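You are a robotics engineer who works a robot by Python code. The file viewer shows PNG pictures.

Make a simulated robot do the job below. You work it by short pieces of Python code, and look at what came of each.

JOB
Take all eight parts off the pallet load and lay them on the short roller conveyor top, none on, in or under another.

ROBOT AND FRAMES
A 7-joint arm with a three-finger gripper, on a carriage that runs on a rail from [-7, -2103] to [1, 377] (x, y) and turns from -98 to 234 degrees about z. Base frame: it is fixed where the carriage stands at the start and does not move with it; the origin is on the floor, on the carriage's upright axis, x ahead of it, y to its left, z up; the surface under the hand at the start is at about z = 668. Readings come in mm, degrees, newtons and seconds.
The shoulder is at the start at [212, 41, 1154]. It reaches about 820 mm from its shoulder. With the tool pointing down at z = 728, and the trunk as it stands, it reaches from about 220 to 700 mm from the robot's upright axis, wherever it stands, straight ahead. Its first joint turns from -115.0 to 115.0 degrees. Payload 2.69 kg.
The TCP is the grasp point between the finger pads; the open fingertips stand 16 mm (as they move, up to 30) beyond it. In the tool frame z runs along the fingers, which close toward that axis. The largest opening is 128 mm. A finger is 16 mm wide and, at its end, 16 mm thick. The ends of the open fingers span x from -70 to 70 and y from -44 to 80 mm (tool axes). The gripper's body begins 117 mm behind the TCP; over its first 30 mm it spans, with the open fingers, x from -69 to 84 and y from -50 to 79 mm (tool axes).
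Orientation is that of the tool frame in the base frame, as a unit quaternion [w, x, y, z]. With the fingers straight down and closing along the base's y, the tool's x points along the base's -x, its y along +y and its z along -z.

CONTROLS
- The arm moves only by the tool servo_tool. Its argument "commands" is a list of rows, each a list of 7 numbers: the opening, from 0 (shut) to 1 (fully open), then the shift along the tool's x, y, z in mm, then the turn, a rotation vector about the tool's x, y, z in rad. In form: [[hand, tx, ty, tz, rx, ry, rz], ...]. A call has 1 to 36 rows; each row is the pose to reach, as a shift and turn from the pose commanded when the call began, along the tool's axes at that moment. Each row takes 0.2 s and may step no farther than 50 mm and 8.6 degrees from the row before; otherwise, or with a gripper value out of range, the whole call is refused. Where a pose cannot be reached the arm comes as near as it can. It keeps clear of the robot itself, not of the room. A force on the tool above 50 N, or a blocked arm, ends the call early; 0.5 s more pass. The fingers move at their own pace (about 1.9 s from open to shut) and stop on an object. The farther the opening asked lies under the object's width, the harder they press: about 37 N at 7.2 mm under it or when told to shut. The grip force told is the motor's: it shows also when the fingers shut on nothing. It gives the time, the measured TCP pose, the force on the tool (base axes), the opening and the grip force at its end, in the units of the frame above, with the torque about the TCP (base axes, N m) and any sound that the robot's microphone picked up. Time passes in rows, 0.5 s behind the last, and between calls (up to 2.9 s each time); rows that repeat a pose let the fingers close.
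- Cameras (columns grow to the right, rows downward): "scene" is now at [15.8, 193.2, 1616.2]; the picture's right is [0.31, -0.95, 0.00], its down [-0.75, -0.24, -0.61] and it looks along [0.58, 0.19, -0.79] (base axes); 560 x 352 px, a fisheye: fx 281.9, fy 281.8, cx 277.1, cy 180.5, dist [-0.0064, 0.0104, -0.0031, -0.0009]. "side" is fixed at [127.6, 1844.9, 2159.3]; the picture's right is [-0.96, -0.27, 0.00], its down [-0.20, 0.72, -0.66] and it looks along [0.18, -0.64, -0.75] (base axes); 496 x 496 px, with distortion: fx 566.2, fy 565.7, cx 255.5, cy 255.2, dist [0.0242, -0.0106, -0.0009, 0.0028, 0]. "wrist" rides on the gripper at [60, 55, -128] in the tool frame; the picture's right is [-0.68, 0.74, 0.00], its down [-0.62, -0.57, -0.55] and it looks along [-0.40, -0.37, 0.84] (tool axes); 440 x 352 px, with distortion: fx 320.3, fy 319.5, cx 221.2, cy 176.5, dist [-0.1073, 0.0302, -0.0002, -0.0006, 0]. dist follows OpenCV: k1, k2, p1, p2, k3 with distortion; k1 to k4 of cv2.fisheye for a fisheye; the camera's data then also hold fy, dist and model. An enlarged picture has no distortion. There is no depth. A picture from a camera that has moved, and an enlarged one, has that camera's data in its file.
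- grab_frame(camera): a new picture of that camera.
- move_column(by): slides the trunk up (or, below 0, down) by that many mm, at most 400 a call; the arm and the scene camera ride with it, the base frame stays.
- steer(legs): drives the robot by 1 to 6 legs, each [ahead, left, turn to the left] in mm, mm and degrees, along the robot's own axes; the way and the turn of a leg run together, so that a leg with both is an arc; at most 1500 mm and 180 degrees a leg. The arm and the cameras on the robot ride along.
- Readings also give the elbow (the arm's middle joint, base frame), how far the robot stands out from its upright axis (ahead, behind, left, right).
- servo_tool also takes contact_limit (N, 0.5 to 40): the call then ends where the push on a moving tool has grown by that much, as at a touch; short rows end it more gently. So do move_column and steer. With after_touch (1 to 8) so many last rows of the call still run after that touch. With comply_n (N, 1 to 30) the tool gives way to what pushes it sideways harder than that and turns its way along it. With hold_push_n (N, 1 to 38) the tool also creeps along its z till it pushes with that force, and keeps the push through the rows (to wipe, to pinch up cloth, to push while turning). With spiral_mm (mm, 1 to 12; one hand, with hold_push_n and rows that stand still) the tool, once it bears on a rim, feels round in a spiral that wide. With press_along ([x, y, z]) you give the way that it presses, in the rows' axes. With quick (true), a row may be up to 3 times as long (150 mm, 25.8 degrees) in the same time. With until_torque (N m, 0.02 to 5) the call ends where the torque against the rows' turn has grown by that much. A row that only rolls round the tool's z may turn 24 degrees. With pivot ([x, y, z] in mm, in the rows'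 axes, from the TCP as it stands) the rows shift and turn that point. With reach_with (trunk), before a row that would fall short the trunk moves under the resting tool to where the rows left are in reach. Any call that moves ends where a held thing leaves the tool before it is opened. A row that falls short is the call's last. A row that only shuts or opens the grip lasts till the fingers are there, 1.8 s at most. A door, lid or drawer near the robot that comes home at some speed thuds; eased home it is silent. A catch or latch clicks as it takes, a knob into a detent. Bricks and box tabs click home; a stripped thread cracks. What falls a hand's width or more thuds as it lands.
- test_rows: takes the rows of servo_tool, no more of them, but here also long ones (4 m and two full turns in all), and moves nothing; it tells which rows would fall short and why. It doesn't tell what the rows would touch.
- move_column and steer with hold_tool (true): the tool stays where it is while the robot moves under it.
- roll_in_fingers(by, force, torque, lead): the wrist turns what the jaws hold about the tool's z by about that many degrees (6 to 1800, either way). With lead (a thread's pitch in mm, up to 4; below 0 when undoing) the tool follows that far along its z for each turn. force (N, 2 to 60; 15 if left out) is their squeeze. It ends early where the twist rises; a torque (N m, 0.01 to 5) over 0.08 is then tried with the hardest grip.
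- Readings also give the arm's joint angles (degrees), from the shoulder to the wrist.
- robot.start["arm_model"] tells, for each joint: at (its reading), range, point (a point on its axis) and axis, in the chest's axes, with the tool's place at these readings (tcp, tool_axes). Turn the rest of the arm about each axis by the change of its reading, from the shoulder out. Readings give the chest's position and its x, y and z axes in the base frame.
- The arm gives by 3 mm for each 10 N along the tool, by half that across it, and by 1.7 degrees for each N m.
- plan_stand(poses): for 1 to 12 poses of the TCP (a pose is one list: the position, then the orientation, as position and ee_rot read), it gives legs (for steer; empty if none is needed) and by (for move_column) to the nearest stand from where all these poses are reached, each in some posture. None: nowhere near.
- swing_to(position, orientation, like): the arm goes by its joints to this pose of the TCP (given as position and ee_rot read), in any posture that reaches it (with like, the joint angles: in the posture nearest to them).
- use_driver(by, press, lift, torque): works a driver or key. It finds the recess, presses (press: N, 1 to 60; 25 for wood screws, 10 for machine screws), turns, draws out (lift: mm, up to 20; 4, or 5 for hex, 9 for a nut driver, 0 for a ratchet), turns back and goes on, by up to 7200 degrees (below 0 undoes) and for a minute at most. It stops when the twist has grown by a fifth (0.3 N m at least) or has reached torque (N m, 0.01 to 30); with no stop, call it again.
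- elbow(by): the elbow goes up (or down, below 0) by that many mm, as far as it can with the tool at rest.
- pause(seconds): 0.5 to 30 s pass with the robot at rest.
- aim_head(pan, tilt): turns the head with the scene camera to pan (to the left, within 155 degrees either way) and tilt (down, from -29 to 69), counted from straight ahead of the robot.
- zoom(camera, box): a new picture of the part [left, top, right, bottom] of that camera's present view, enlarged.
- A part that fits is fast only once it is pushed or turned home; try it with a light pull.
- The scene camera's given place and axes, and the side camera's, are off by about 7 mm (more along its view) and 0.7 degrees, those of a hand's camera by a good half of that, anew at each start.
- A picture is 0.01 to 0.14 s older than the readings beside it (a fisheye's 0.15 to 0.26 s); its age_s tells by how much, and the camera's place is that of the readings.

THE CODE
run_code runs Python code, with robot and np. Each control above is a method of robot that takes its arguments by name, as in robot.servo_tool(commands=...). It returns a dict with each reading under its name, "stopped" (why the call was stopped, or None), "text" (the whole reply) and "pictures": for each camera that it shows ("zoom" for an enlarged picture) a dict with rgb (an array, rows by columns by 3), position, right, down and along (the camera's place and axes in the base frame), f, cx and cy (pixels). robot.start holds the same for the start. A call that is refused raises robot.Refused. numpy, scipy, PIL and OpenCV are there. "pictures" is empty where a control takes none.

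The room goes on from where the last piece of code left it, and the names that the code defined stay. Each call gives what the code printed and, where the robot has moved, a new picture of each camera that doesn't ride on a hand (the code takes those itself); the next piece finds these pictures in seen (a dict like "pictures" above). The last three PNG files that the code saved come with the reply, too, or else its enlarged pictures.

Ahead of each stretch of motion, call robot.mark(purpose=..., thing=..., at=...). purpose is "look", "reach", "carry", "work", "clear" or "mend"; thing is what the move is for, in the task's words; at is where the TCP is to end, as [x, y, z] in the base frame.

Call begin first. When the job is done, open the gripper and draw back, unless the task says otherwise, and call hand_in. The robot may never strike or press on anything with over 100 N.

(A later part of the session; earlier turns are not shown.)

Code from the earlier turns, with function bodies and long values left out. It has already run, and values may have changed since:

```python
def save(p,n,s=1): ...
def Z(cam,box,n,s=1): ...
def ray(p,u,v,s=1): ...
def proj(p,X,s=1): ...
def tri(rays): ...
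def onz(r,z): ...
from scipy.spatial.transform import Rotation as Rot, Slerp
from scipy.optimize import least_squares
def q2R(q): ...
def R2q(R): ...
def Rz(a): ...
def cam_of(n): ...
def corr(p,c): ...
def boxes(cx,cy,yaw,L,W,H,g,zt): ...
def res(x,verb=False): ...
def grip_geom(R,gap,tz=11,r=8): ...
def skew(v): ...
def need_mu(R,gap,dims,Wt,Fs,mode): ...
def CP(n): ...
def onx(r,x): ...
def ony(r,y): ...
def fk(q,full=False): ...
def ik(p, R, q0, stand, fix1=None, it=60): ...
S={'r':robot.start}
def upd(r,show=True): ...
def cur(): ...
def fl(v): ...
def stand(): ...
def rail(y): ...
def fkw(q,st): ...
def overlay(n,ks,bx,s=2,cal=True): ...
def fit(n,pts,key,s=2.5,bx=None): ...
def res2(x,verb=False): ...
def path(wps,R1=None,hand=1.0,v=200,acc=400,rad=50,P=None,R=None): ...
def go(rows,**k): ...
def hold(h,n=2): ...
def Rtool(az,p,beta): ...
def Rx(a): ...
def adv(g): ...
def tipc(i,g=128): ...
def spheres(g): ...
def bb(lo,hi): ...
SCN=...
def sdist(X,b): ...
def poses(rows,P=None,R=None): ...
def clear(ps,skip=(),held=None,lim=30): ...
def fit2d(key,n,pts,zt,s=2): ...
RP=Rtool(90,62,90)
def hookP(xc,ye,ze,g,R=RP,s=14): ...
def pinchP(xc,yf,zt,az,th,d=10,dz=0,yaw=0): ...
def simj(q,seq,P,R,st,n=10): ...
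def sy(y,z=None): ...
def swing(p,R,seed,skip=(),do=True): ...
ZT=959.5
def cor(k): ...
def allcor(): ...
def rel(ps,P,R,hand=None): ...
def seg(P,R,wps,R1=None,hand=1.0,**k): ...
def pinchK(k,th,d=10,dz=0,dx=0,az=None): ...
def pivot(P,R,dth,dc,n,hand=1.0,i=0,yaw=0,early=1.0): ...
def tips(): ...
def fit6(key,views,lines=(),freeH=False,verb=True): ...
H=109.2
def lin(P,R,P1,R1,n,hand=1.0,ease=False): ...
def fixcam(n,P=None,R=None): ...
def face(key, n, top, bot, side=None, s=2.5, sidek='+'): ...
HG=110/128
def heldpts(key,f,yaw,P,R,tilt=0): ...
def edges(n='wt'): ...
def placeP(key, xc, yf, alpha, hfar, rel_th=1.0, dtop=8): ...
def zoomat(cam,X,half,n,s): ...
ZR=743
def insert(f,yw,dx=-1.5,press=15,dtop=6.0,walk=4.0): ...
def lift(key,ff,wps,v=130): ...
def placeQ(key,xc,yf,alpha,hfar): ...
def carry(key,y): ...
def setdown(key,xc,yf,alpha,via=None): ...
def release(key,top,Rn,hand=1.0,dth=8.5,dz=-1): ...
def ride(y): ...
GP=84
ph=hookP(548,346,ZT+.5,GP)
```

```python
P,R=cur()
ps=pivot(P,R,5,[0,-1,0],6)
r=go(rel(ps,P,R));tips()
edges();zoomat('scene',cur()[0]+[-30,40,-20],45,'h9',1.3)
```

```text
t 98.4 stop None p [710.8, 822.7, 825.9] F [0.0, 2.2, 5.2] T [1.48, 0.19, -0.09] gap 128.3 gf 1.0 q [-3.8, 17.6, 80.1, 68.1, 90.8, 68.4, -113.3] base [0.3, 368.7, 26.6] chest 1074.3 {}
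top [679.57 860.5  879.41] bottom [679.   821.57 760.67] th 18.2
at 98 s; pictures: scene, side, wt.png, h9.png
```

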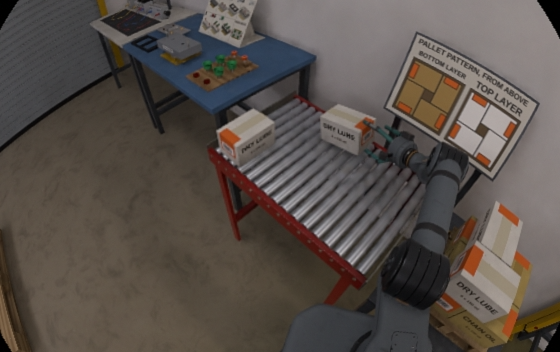

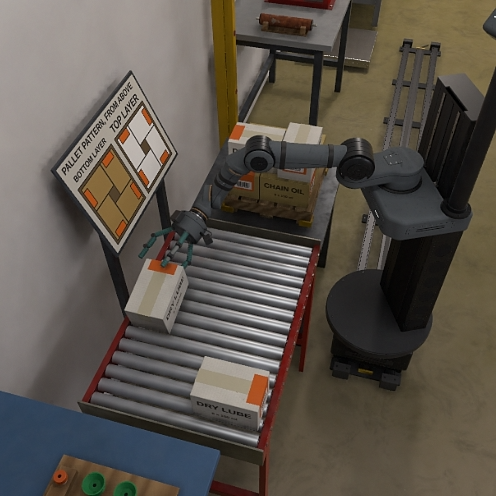

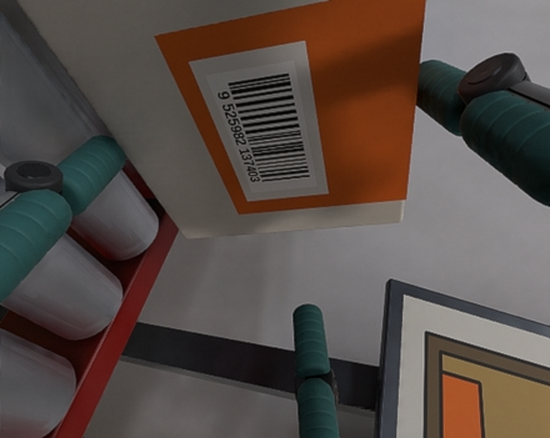

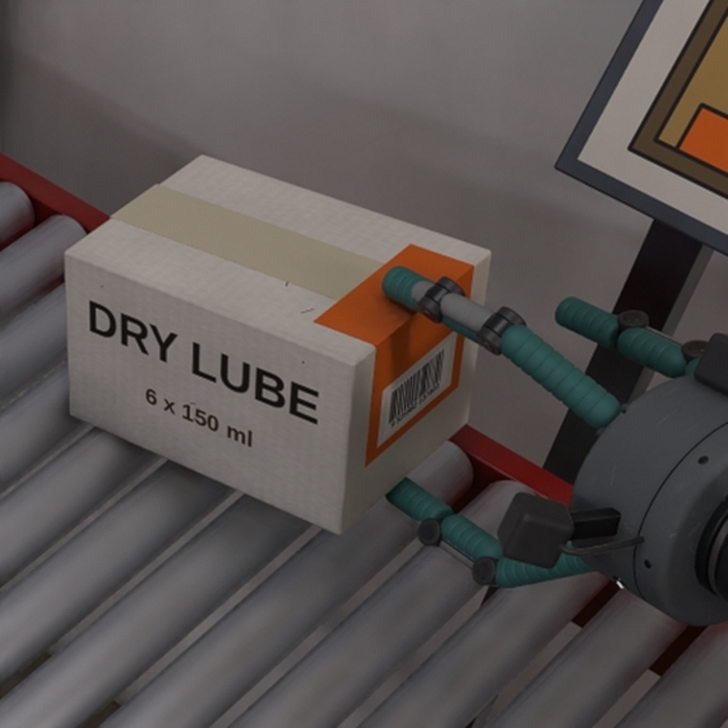

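```python
Z('wrist',[0,0,440,352],'w26',2.5);Z('wrist',[60,85,150,157],'w16',1.3)
def face6(key,n,top,bot,side,s,tilt0=8):
    fixcam(n);sz=SCN[key][1];cp=CP(n);P,R=cur();g=S['r']['finger_gap'];f0=P+R@tipc(0)+[2,-5,-8]
    Qf=lambda x:Rz(x[3])@Rx(-x[4])@Rot.from_euler('y',x[5],degrees=True).as_matrix()
    def rs(x):
        Q=Qf(x);f=f0+x[:3];r=[]
        for A,e,uvs in ((f+Q@[0,.3,-.3],Q[:,0],top),(f+Q@[0,.3,-H+.3],Q[:,0],bot),(f+Q@[sz[0]/2-.5,.5,0],Q[:,2],side)):
            for uv in uvs:
                o,d=ray(cp,*uv,s);m=np.cross(e,d);r.append((A-o)@m/np.linalg.norm(m)/.3)
        return np.r_[r,x[:3]/20,x[3]/5,(x[4]-tilt0)/10,x[5]/.3]
    o=least_squares(rs,np.r_[0,0,0,0,tilt0,0]);f=f0+o.x[:3];Q=Qf(o.x)
    e0,e2=[Q.T@(P+R@(tipc(i,g)+[0,0,8]+sg*8*np.array([-.5,.866,0]))-f) for i,sg in ((0,-1),(2,1))]
    print('face',f,'yaw,tilt,roll',o.x[3:],'top rim',e0,'bottom rim',e2+[0,0,H],'near bottom',f+Q@[0,0,-H],'far bottom',f+Q@[0,sz[1],-H])
face6('C','wt',[(427,0),(407,200)],[(11,0),(184,239)],[(184,239),(401,222)],1.25)
```

```text
face [681.55 846.17 875.47] yaw,tilt,roll [-0.41 10.74  0.02] top rim [ 0.47 19.81 -2.37] bottom rim [ 0.25  5.76 -1.23] near bottom [681.37 825.81 768.18] far bottom [ 682.62 1000.69  735.  ]
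at 98 s; pictures: w26.png, w16.png
```

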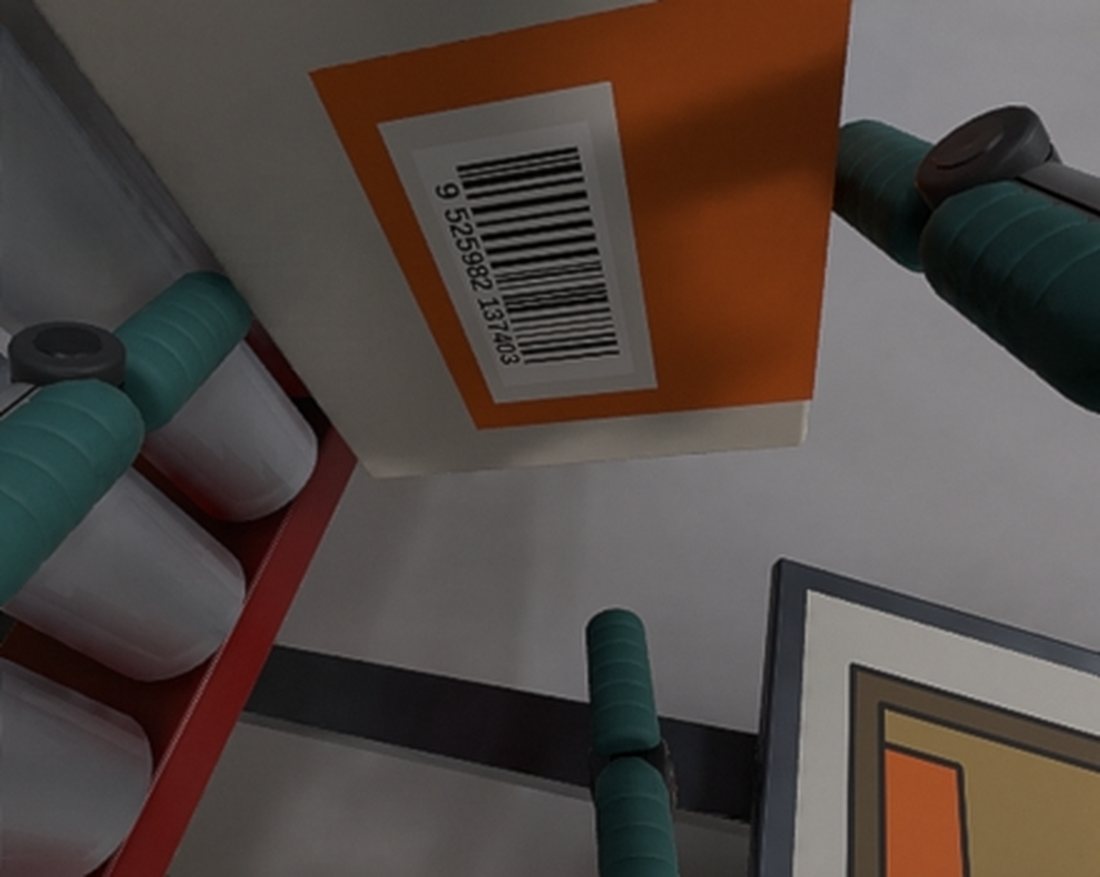

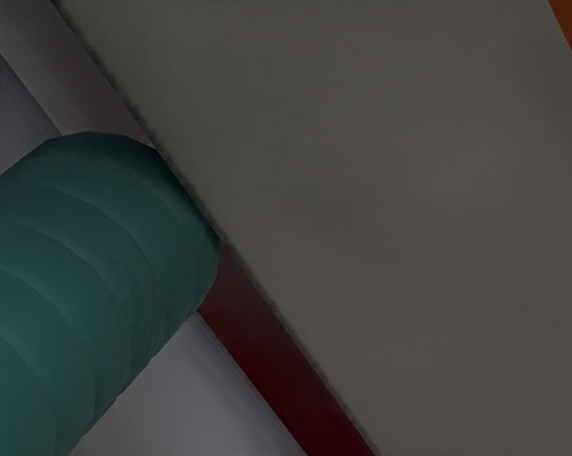

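```python
P,R=cur()
robot.mark(purpose='clear',thing=S['thing'],at=fl(P+[0,-3,-9]))
ps=pivot(P,R,2.5,[0,0,-12],7)
r=go(rel(ps,P,R));tips();print([l for l in r['text'].split('\n') if l.split(':')[0] not in r])
edges();zoomat('scene',cur()[0]+[-30,40,-20],45,'h9',1.3)
```

```text
t 100.6 stop None p [712.1, 816.3, 811.6] F [-0.5, 0.9, -0.8] T [0.0, -0.03, -0.01] gap 127.9 gf 0.1 q [-4.1, 17.6, 78.8, 68.9, 89.9, 62.6, -111.3] base [0.3, 368.7, 26.6] chest 1075.6 {}
top [680.87 858.81 861.18] bottom [680.49 809.24 746.85] th 23.4
[]
at 101 s; pictures: scene, side, wt.png, h9.png
```

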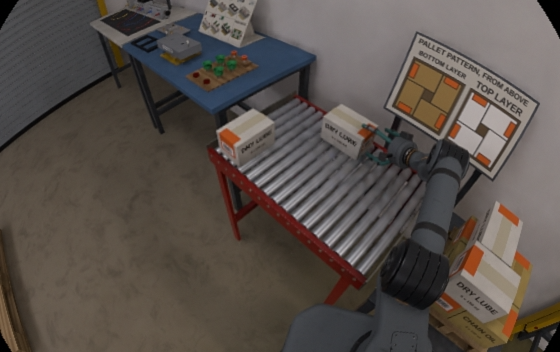

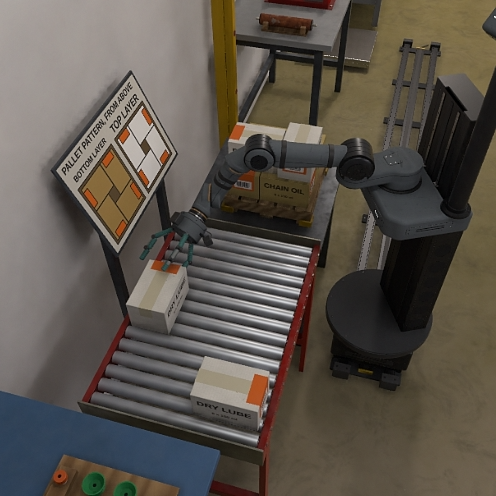

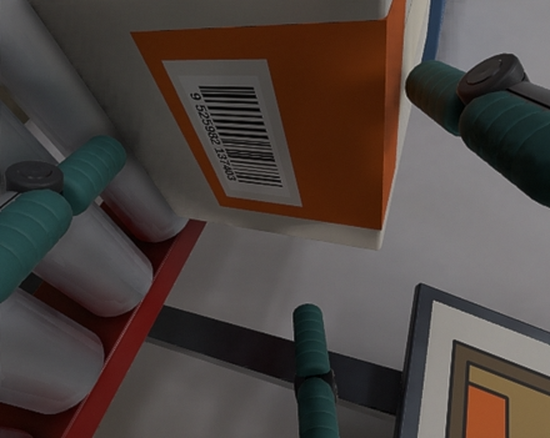

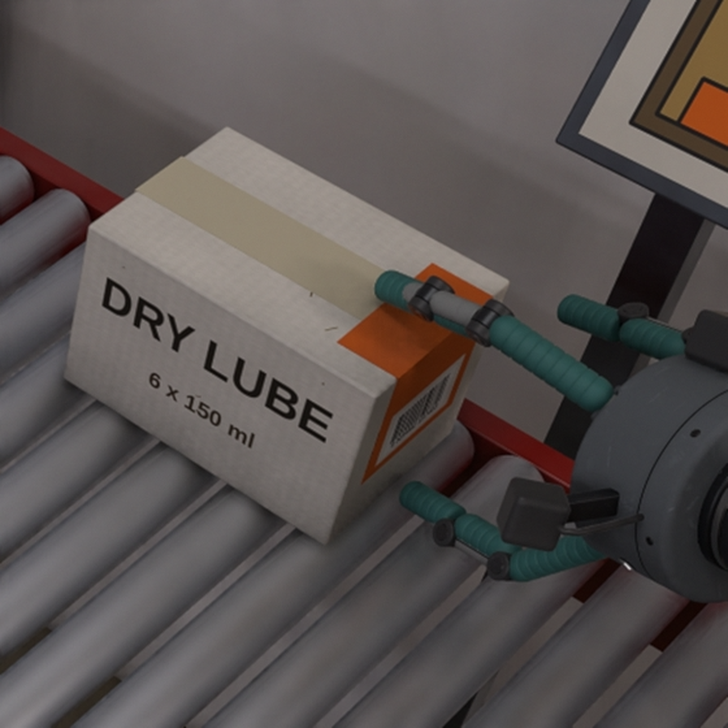

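```python
SCN['C'][0][1]=917
f,yw,_,_=face('C','wt',[(387,20),(382,228)],[(22,0),(187,220)],[(187,220),(380,249)],s=1.25)
SCN['C']=[f+[0,89,-H/2],SCN['C'][1],yw]
def retreat(top,Rn,hand=1.0):
    P,R=cur()
    robot.mark(purpose='clear',thing=S['thing'],at=fl(top))
    rows=path([P+[0,-22,45],P+[0,-25,min(170,top[2]-P[2])],top],Rn,v=220,acc=400,rad=[30,90])
    for i,row in enumerate(rows):
        if i>4: row[0]=float(hand)
    c=clear(poses(rows)[1:]);print(c);assert all(v[0]>3 for v in c.values())
    t=robot.test_rows(commands=rows)['text'];print(t);assert t.startswith('every')
    go(rows)
GP=84
ph=hookP(548,346,ZT+.5,GP)
retreat(ph+[0,stand()[1]+170,55],RP,hand=GP/128)
robot.mark(purpose='reach',thing='far edge of the third carton',at=fl(ph))
ride(-170)
Z('side',[100,70,370,440],'s21',2)
```

```text
face [689.66 828.69 851.22] off [ 3.66  0.69 -0.98  2.19 -0.29 -0.1 ] rms 1.39 | top rim [-4.91 34.09 -0.4 ] bottom rim [-6.89 -9.08  9.15]
{'C': (25.0, 'f2_0', 0), 'conv': (23.9, 'f2_0', 0)}
every row is in reach
t 103.5 stop None p [549.9, 913.2, 1032.6] F [-0.3, 0.3, -0.4] T [0.01, 0.01, 0.03] gap 84.4 gf 0.0 q [-11.5, -0.4, 49.9, 36.8, -5.0, 91.0, 9.7] base [0.3, 368.7, 26.6] chest 1075.6 {}
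{'D': (37.1, 'f1_0', 49), 'A': (57.9, 'f2_0', 49)}
t 106.7 stop None p [539.0, 375.7, 1033.0] F [-0.3, -0.6, -0.3] T [-0.07, -0.01, 0.04] gap 84.4 gf 0.0 q [-11.4, -0.4, 49.8, 37.1, -4.8, 90.8, 9.5] base [0.9, -177.5, 27.5] chest 1073.0 {}
at 107 s; pictures: scene, side, s21.png
```

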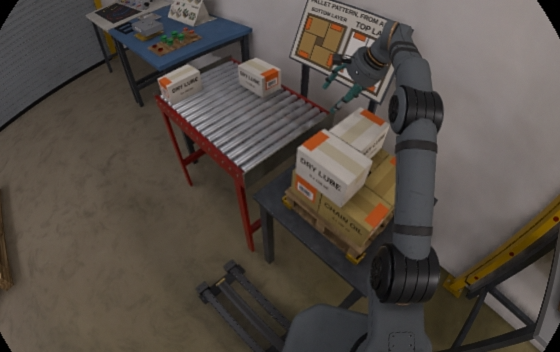

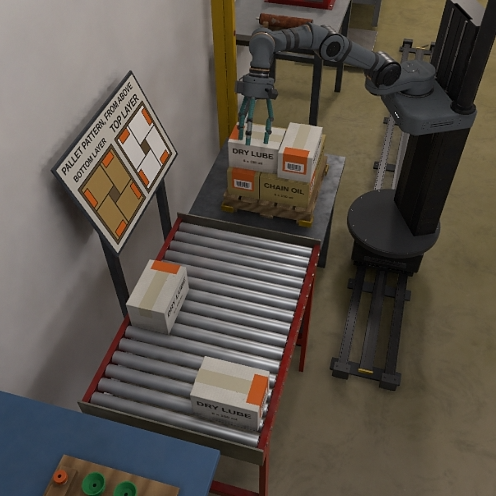

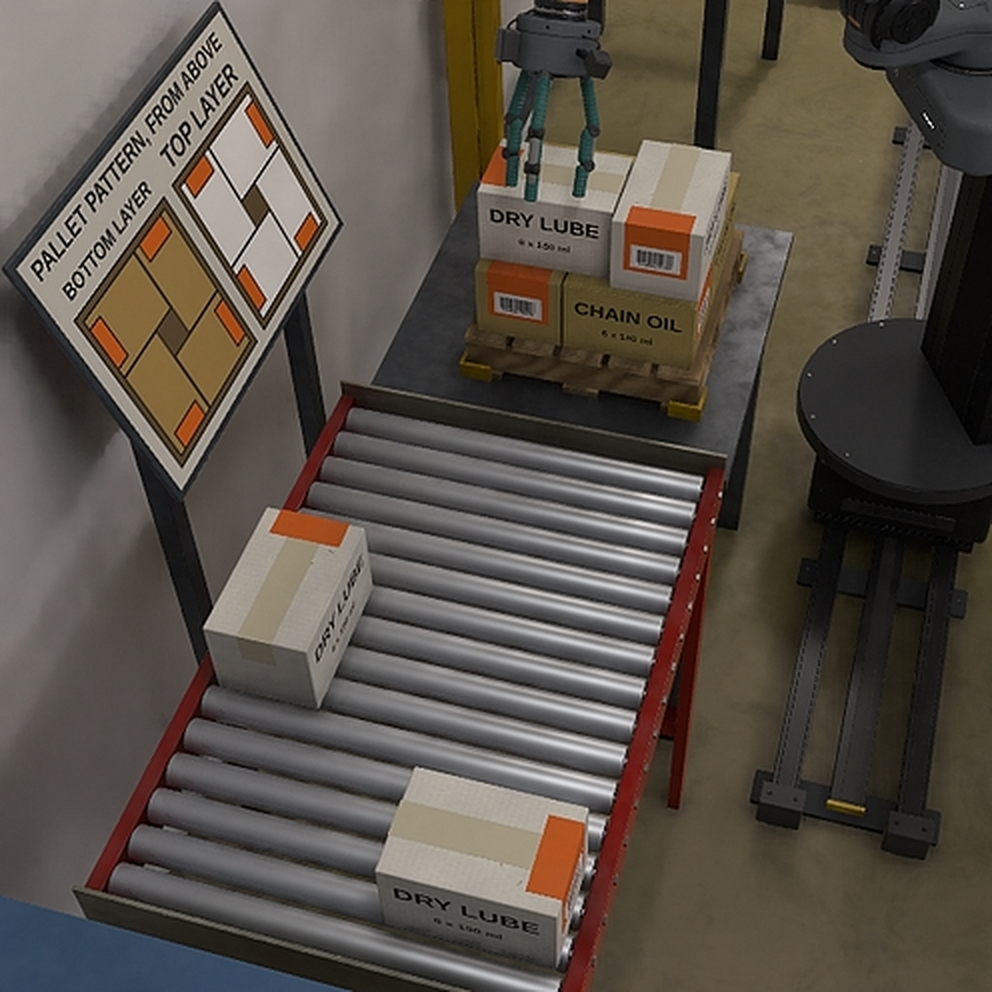

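```python
fit2d('C','s21',{'+-':(267,507),'--':(365,522),'++':(203,627),'-+':(308,651)},852)
fit2d('B','s21',{'+-':(416,767),'--':(588,808),'++':(376,871),'-+':(560,917)},852)
P,R=cur()
rows=path([ph+[0,3,22],ph],RP,hand=GP/128,v=90,acc=300,rad=15)
c=clear(poses(rows));t=robot.test_rows(commands=rows)['text'];print(c,t);assert t.startswith('every') and all(v[0]>4 for v in c.values())
r=go(rows)
pe=hookP(556,162.5,ZT+.5,GP)
robot.mark(purpose='work',thing='third carton: draw it over the edge',at=fl(pe))
r=go(path([hookP(550,292,ZT+.5,GP)],RP,hand=GP/128,v=24,acc=200),contact_limit=10)
Z('side',[215,70,345,200],'s22',1.6)
```

```text
C [684.97 913.85 797.4 ] 0.79 res [ 1.6 -1.6 -0.3  4.5 -1.7 -0.5  0.4 -2.4]
B [ 380.03 1167.69  797.4 ] 0.24 res [ 0.3  0.1 -1.3 -0.8 -0.4  0.6  1.4  0.1]
{'D': (8.4, 'f1_18', 4)} every row is in reach
t 108.1 stop None p [549.1, 372.3, 979.8] F [-0.2, -0.2, 0.1] T [-0.02, 0.0, -0.01] gap 84.4 gf 0.1 q [-11.7, 1.0, 49.4, 50.9, 3.4, 74.9, 9.0] base [0.9, -177.9, 27.5] chest 1075.4 {}
t 111.2 stop stopped in row 12: the force on the tool changed by as much as was asked; the commanded pose now lies on the row's line, as far along as the tool got p [546.4, 326.9, 983.5] F [-0.5, 3.0, 1.6] T [0.07, 0.01, -0.02] gap 83.9 gf 0.1 q [-9.4, 2.6, 40.8, 67.4, 9.2, 68.0, 3.5] base [0.9, -178.0, 27.5] chest 1075.4 {}
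at 111 s; pictures: scene, side, s22.png
```

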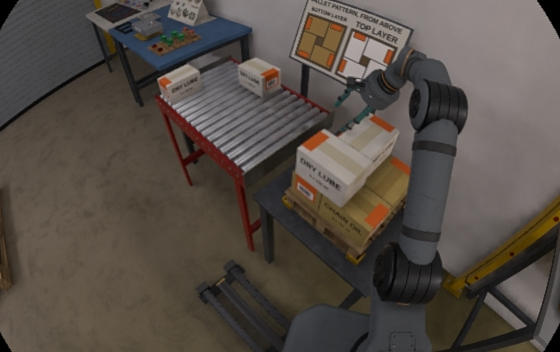

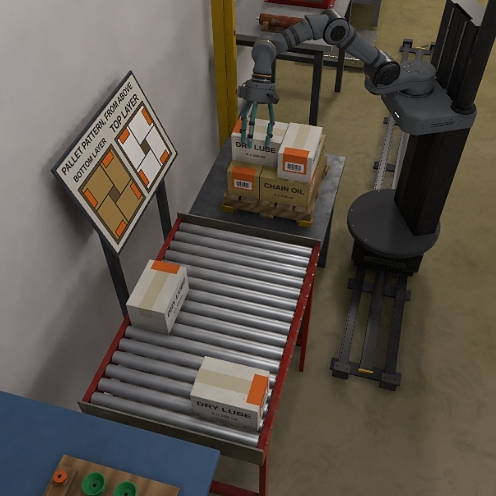

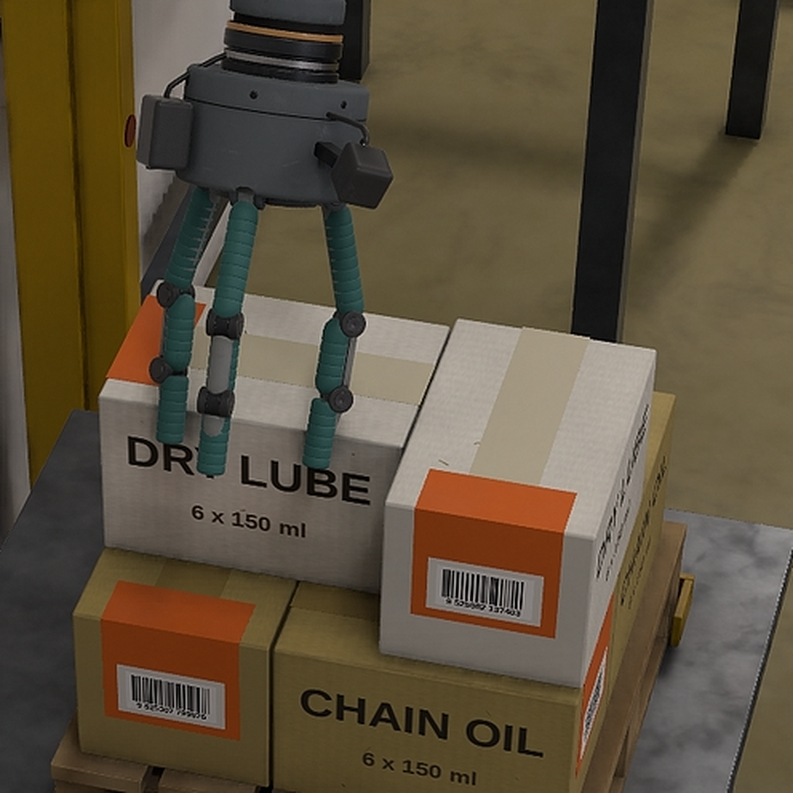

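```python
zoomat('scene',[520,160,860],50,'h10',1.8)
SCN['D'][0][1]=242.5
overlay('h10','DFG',allcor(),1.8)
import os;os.remove('h10.png')
fit2d('D','s22',{'++':(98,393),'+-':(157,279)},960,1.6)
```

```text
D [548.53 241.76 905.4 ] -0.72 res [ 0.   1.2 -0.  -1.2]
at 111 s; pictures: h10o.png
```

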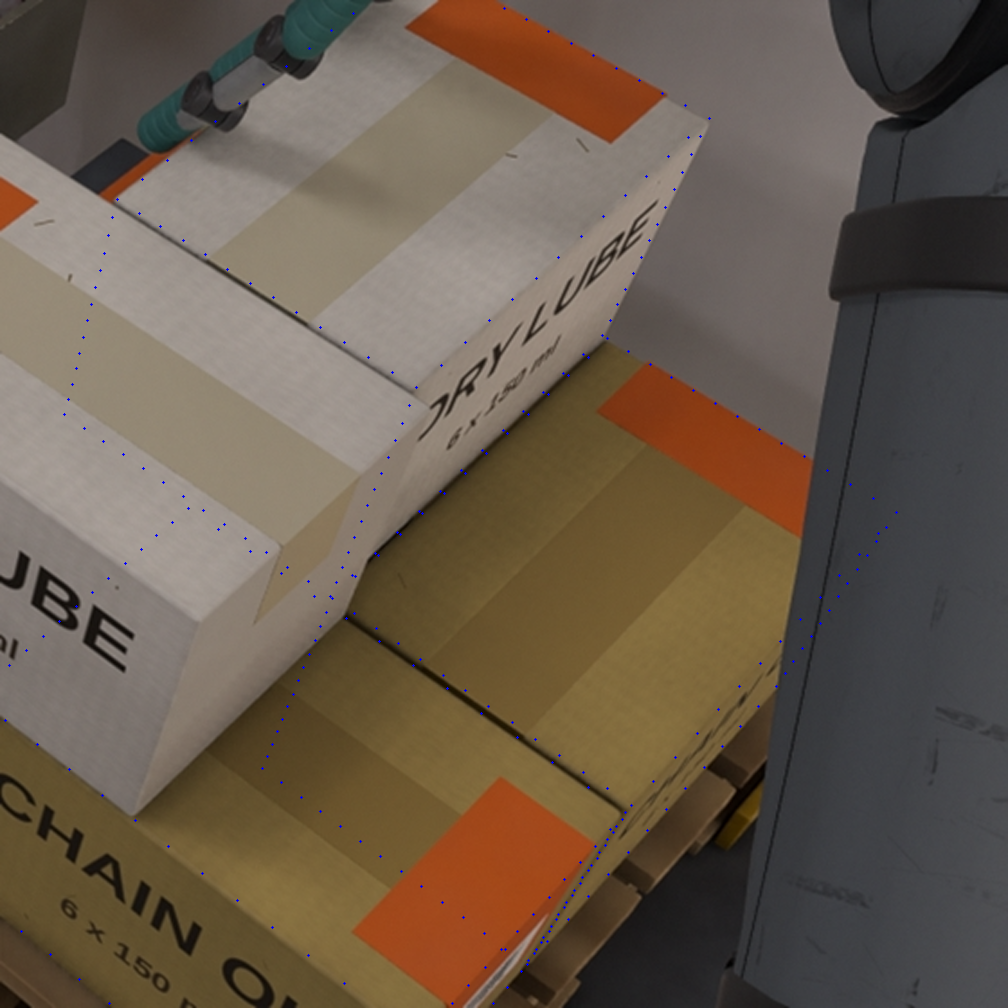

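```python
P,R=cur()
robot.mark(purpose='work',thing='uncovered bottom carton: draw it over the pallet edge',at=fl(P+[0,-40,-2]))
r=go(path([P+[2,-30,-2]],RP,hand=GP/128,v=24,acc=200),contact_limit=22)
zoomat('scene',[520,160,860],50,'h10',1.6)
Z('side',[215,70,345,200],'s22',1.6)
```

```text
t 112.9 stop None p [546.8, 301.6, 983.7] F [-0.3, 7.9, 7.4] T [0.05, -0.02, -0.03] gap 84.3 gf 0.1 q [-8.0, 3.4, 37.5, 73.5, 10.7, 66.2, 0.6] base [0.9, -177.9, 27.5] chest 1073.6 {}
at 113 s; pictures: scene, side, h10.png, s22.png
```

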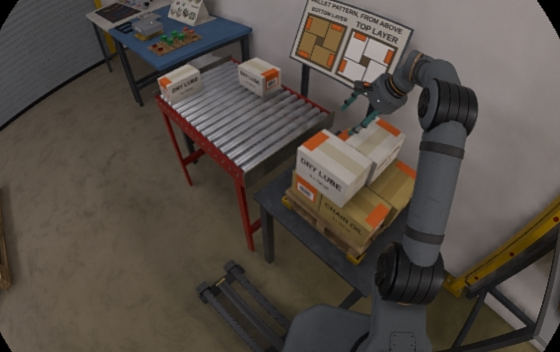

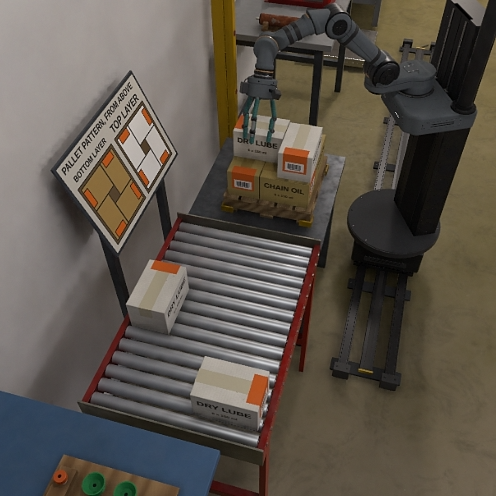

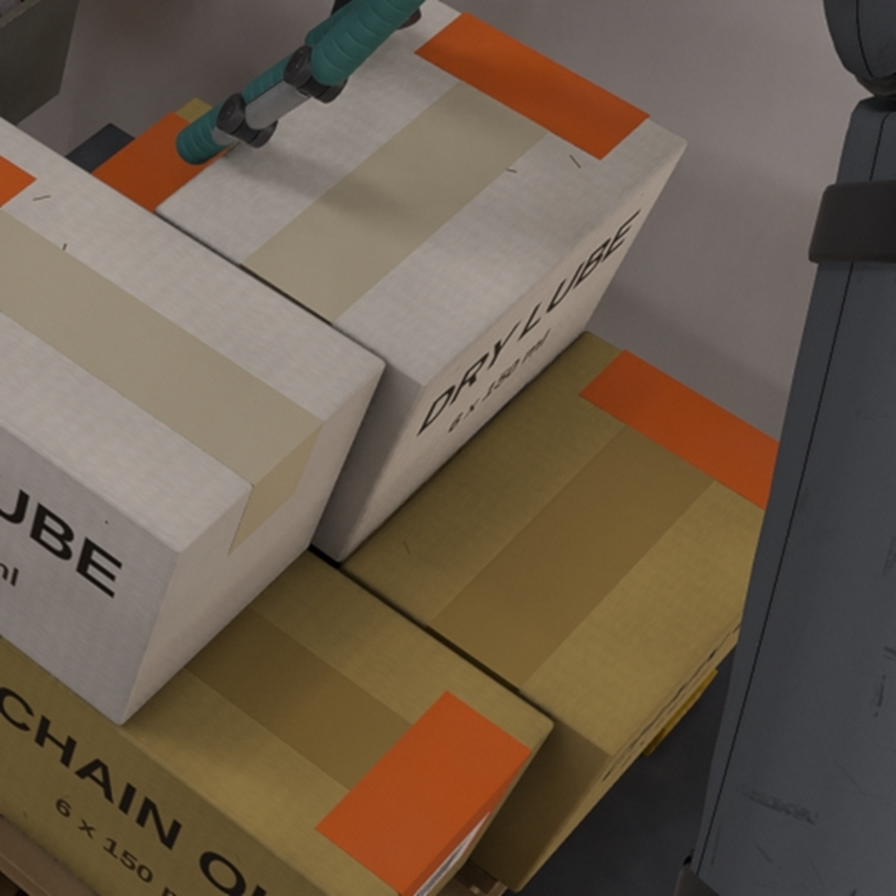

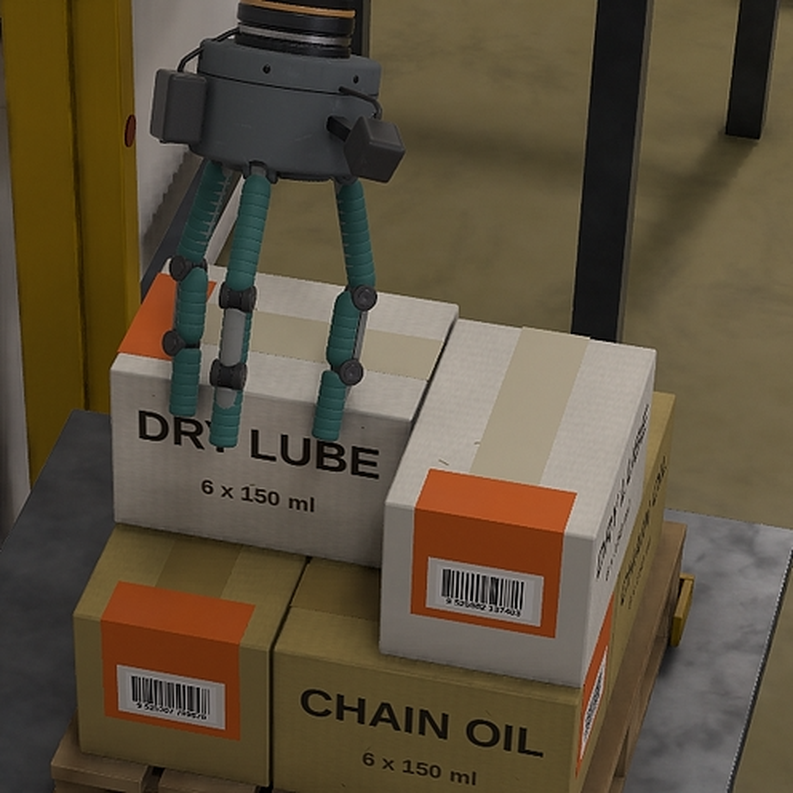

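```python
ZP=960-2*H
print('pallet',onz(ray(CP('w7'),229,529,2.5),ZP-1),onz(ray(CP('w7'),264,497,2.5),ZP-1),onz(ray(CP('h5'),537,979,2),ZP),onz(ray(CP('h5'),537,949,2),ZP),onz(ray(CP('s5'),799,176,2),ZP),onz(ray(CP('s5'),611,792,2),ZP))
print('F+-',onz(ray(CP('h10'),554,722,1.6),960-H),'G--',onz(ray(CP('h10'),611,754,1.6),960-H),'G-+',onz(ray(CP('h10'),341,566,1.6),960-H),'G++',onz(ray(CP('h10'),586,330,1.6),960-H))
fit2d('D','s22',{'++':(109,367),'+-':(168,256),'++b':(114,522)},960,1.6)
```

```text
pallet [321.6   51.86 740.6 ] [339.44  63.78 740.6 ] [325.13  52.8  741.6 ] [338.79  66.22 741.6 ] [322.24  52.17 741.6 ] [323.76 381.18 741.6 ]
F+- [453.94  64.97 850.8 ] G-- [456.75  43.19 850.8 ] G-+ [457.4  160.52 850.8 ] G++ [635.93 159.27 850.8 ]
D [549.05 218.23 905.4 ] -1.01 res [-0.2  2.5 -0.  -0.9  0.2 -1.6]
at 113 s; pictures: none, as the robot has not moved
```

```python
SCN['pallet']=bb([322,51,670],[653,381,ZP])
Pc=P+[2,-30,-2];Rc=RP;hg=GP/128
SCN['D'][0][1]-=7;SCN['G'][0][1]=94.5
pa=hookP(397,360,ZT+.5,GP)
ps=seg(Pc,Rc,[Pc+[0,-7,0]],hand=hg,v=24,acc=200)
p_=Pc+[0,-7,0]
ps+=seg(p_,Rc,[p_+[0,12,12],p_+[0,16,45],pa+[0,3,48],pa],hand=hg,v=130,acc=250,rad=[10,22,24])
print(clear([(a,b,GP) for a,b,_ in ps[4:]]))
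r=go(rel(ps,Pc,Rc))
pe=hookP(392,225,ZT+.5,GP)
robot.mark(purpose='work',thing='fourth carton of the top layer: draw it over the edge',at=fl(pe))
r=go(path([hookP(393,325,ZT+.5,GP),pe],RP,hand=hg,v=65,acc=150))
zoomat('scene',[450,130,860],62,'h10',1.6)
Z('side',[215,70,345,200],'s22',1.6)
```

```text
{'D': (10.3, 'f2_0', 0), 'A': (7.3, 'f2_18', 11)}
t 116.5 stop None p [398.1, 386.1, 978.2] F [-0.1, 0.4, 0.2] T [0.03, 0.0, 0.01] gap 84.3 gf 0.0 q [-22.7, 0.5, 26.6, 94.4, 15.5, 47.0, 19.1] base [0.9, -177.9, 27.5] chest 1074.6 {}
t 119.5 stop None p [393.9, 254.8, 982.8] F [1.9, 5.6, 4.3] T [0.01, -0.05, 0.02] gap 84.0 gf 0.1 q [-11.7, 0.2, 8.7, 121.3, 26.0, 43.2, 0.2] base [0.9, -177.9, 27.5] chest 1074.6 {}
at 120 s; pictures: scene, side, h10.png, s22.png
```

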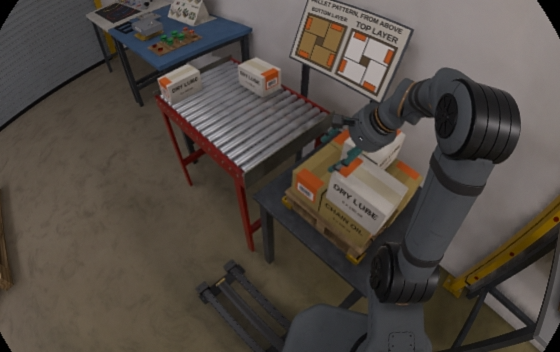

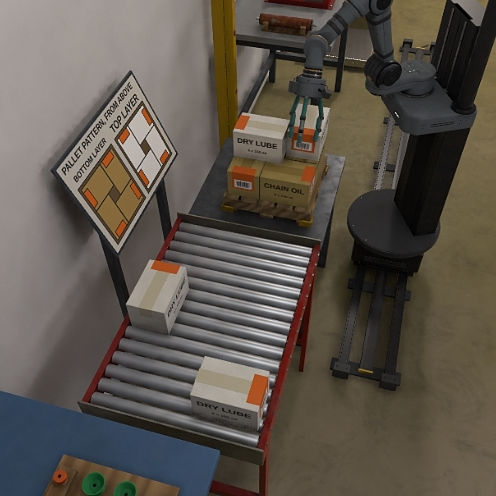

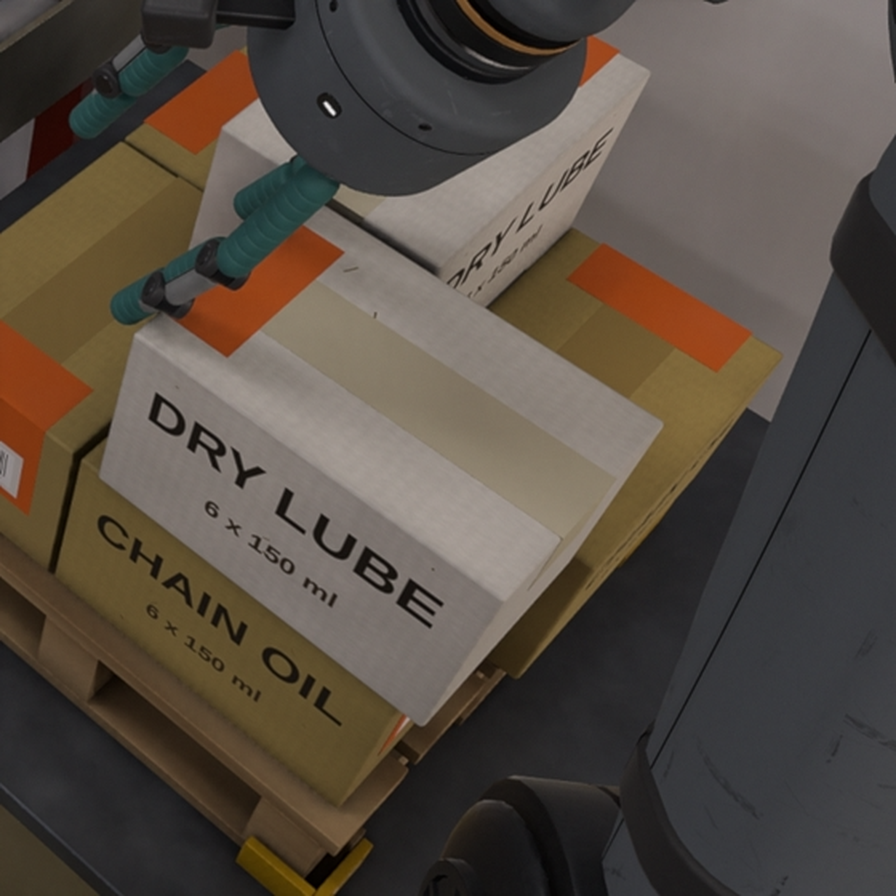

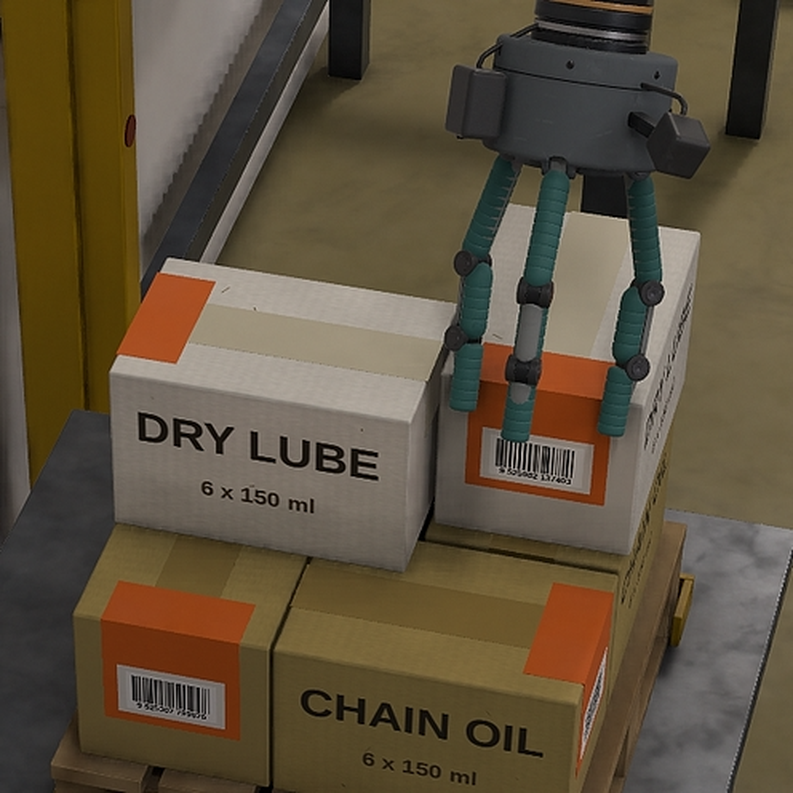

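```python
Z2=960-H
fit2d('G','h10',{'+-':(783,354),'--':(588,568),'++':(576,227),'--b':(517,679)},Z2,1.6)
fit2d('A','h10',{'--':(503,598),'+-':(663,422),'-+':(136,330),'--b':(422,728),'-+b':(99,479)},960,1.6)
fit2d('F','h10',{'--b':(339,806),'-+b':(56,574),'-+':(82,460)},Z2,1.6)
fit2d('D','h10',{'+-':(651,72),'-+':(222,126)},960,1.6)
print('pallet',onz(ray(CP('h10'),337,834,1.6),ZP),'E--b',onz(ray(CP('h10'),50,570,1.6),ZP),cor('E')['E--b'])
fit2d('D','s22',{'++':(109,370),'+-':(168,258),'++b':(114,523),'-+':(411,421),'-+b':(405,572)},960,1.6)
fit2d('A','s22',{'--':(701,232),'+-':(506,204),'-+b':(629,555),'++b':(434,523)},960,1.6)
```

```text
G [547.26  99.05 796.2 ] -0.93 res [-0.3 -0.9  2.  -1.2 -0.4  0.6 -1.3  1.5]
A [393.04 140.14 905.4 ] -0.28 res [ 0.1 -0.6  0.3 -0.3 -1.1 -0.5 -0.2  0.6  1.   0.7]
F [396.47 152.73 796.2 ] 0.18 res [-0.   0.4 -1.1 -0.6  1.1  0.3]
D [547.43 218.97 905.4 ] -0.79 res [ 0.1 -0.  -0.1  0. ]
pallet [325.34  55.61 741.6 ] E--b [337.85 245.99 741.6 ] [337.24 246.55 741.6 ]
D [548.53 218.69 905.4 ] -0.22 res [-0.7  1.4  0.9 -1.2 -0.8 -0.8  0.4  0.2  0.2  0.4]
A [394.01 140.64 905.4 ] 0.06 res [ 1.1 -0.6 -0.6 -1.8 -0.   1.4 -0.5  1. ]
at 120 s; pictures: none, as the robot has not moved
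```

```python
Pc=pe;SCN['A'][0][1]-=3
pa=hookP(398,373,Z2,GP);pe=hookP(397,326,Z2,GP)
p_=Pc+[0,-3,0]
ps=[(p_,RP,hg)]+seg(p_,RP,[p_+[0,40,6],pa+[0,2,70],pa],hand=hg,v=150,acc=250,rad=[20,60])
c=clear([(a,b,GP) for a,b,_ in ps[2:]]);print(c);print(clear([(pe,RP,GP)]))
assert all(v[0]>5 for v in c.values())
robot.mark(purpose='reach',thing='far edge of the near pair of bottom cartons',at=fl(pa))
r=go(rel(ps,Pc,RP))
robot.mark(purpose='work',thing='near pair of bottom cartons: draw them over the pallet edge',at=fl(pe))
r=go(path([pe],RP,hand=hg,v=40,acc=150))
zoomat('scene',[450,130,840],62,'h10',1.6)
```

```text
{'A': (11.6, 'kn1_33', 0), 'D': (14.7, 'kn1_33', 2), 'E': (7.5, 'f2_18', 9)}
{'A': (14.5, 'body', 0), 'D': (11.5, 'body', 0), 'E': (-16.6, 'f1_0', 0)}
t 122.3 stop None p [396.5, 399.1, 872.1] F [-0.1, 0.1, -0.6] T [0.0, 0.01, -0.01] gap 84.1 gf 0.0 q [-21.3, -2.9, 39.3, 100.5, 37.8, 28.0, 5.8] base [0.9, -177.9, 27.5] chest 1074.6 {}
t 124.2 stop None p [398.1, 360.6, 871.8] F [-1.5, 11.8, 6.6] T [0.07, -0.05, -0.2] gap 84.1 gf 0.0 q [-16.4, -5.4, 34.9, 110.2, 50.5, 25.1, -8.2] base [0.9, -177.9, 27.5] chest 1074.1 {}
at 124 s; pictures: scene, side, h10.png
```

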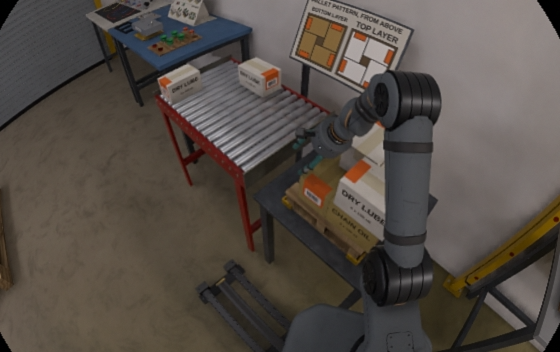

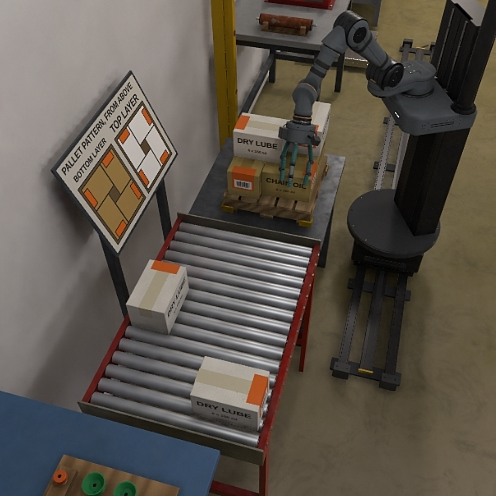

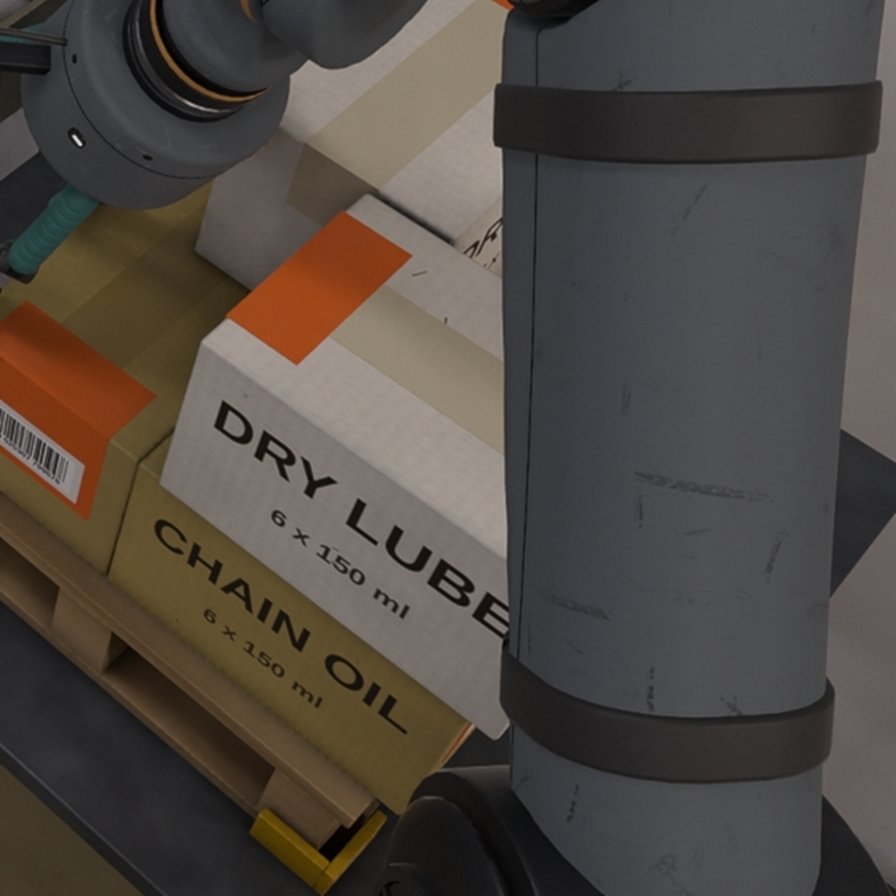

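```python
fit2d('F','h10',{'--b':(400,817),'-+b':(107,579),'-+':(139,466)},Z2,1.6)
fit2d('A','h10',{'--b':(494,739),'-+b':(160,483),'-+':(203,340),'++':(370,194)},960,1.6)
SCN['E'][0][1]=SCN['F'][0][1]+89+59
assert SCN['F'][0][1]-89<41
Pc=pe;top=np.array([520,370,1075.]);Rup=Rtool(86,48,97)
ps=seg(Pc,RP,[Pc+[0,14,12],Pc+[0,25,120],top],Rup,hand=1.0,v=170,acc=300,rad=[12,70])
ps=[(a,b,hg if i<4 else 1.0) for i,(a,b,_) in enumerate(ps)]
c=clear([(a,b,g*128) for a,b,g in ps[1:]]);print(c);assert all(v[0]>3 for v in c.values())
p1,R1=pinchK('G',7,-18,12);st=stand()
for k,ys in (('G',-560),('A',-650),('D',-450),('F',-640)):
    simj(np.array(S['r']['joint angles']),[('top',top,Rup,0),('r',None,None,sy(ys)),(k,*pinchK(k,-1,0),0)],*cur(),st)
robot.mark(purpose='reach',thing='uncovered bottom carton',at=fl(pinchK('G',1,0)[0]))
r=go(rel(ps,Pc,RP))
ride(-560)
rows=path([p1+[-5,-35,45],p1],R1,v=120,acc=250,rad=45);c=clear(poses(rows));t=robot.test_rows(commands=rows)['text'];print(c,t)
assert all(v[0]>10 for v in c.values()) and t.startswith('every')
r=go(rows);tips()
Z('wrist',[0,0,440,352],'w23',2)
```

```text
F [395.91 126.32 796.2 ] 0.4 res [-0.   0.5 -0.7 -0.8  0.7  0.3]
A [394.37 112.67 905.4 ] 0.02 res [-0.5 -0.4  0.1 -0.2  0.1 -0.2  0.4  0.8]
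{'D': (24.0, 'body', 0), 'E': (13.8, 'f2_0', 0)}
top [-8. -2. 30. 74. 23. 62. -1.] err 0.0 min j6 28
G [  -3.   -5.   95.   73.  114.   98. -142.] err 0.0 min j6 39
top [-8. -2. 30. 74. 23. 62. -1.] err 0.0 min j6 28
A [ -17.  -11.   71.  112.  125.  115. -158.] err 0.0 min j6 34
top [-8. -2. 30. 74. 23. 62. -1.] err 0.0 min j6 28
D [  -2.   -6.   74.   92.  115.   96. -141.] err 0.0 min j6 39
top [-8. -2. 30. 74. 23. 62. -1.] err 0.0 min j6 28
F [ -16.  -11.   93.   89.  125.  114. -158.] err 0.0 min j6 36
t 126.9 stop None p [521.9, 371.0, 1074.1] F [0.4, -0.4, -0.4] T [0.04, 0.02, 0.02] gap 127.4 gf 0.0 q [-7.9, -1.6, 30.2, 74.1, 23.0, 61.4, -0.9] base [0.9, -177.9, 27.5] chest 1074.7 {}
{}
t 129.4 stop None p [524.7, -10.5, 1072.3] F [0.1, 0.1, -0.2] T [0.01, 0.02, -0.03] gap 127.4 gf 0.1 q [-7.9, -1.6, 30.1, 74.3, 23.2, 61.2, -1.0] base [-4.6, -559.2, 27.0] chest 1074.2 {}
{'G': (18.9, 'f0_0', 13)} every row is in reach
t 133.1 stop None p [577.8, -5.6, 813.6] F [0.2, -0.2, -0.6] T [-0.01, -0.04, -0.05] gap 127.4 gf 0.1 q [-3.2, -1.4, 83.1, 89.9, 111.9, 92.9, -145.2] base [-2.7, -557.7, 26.8] chest 1073.9 {}
top [546.77  21.18 873.  ] bottom [546.17   5.9  749.76] th 7.1
at 133 s; pictures: scene, side, w23.png
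```

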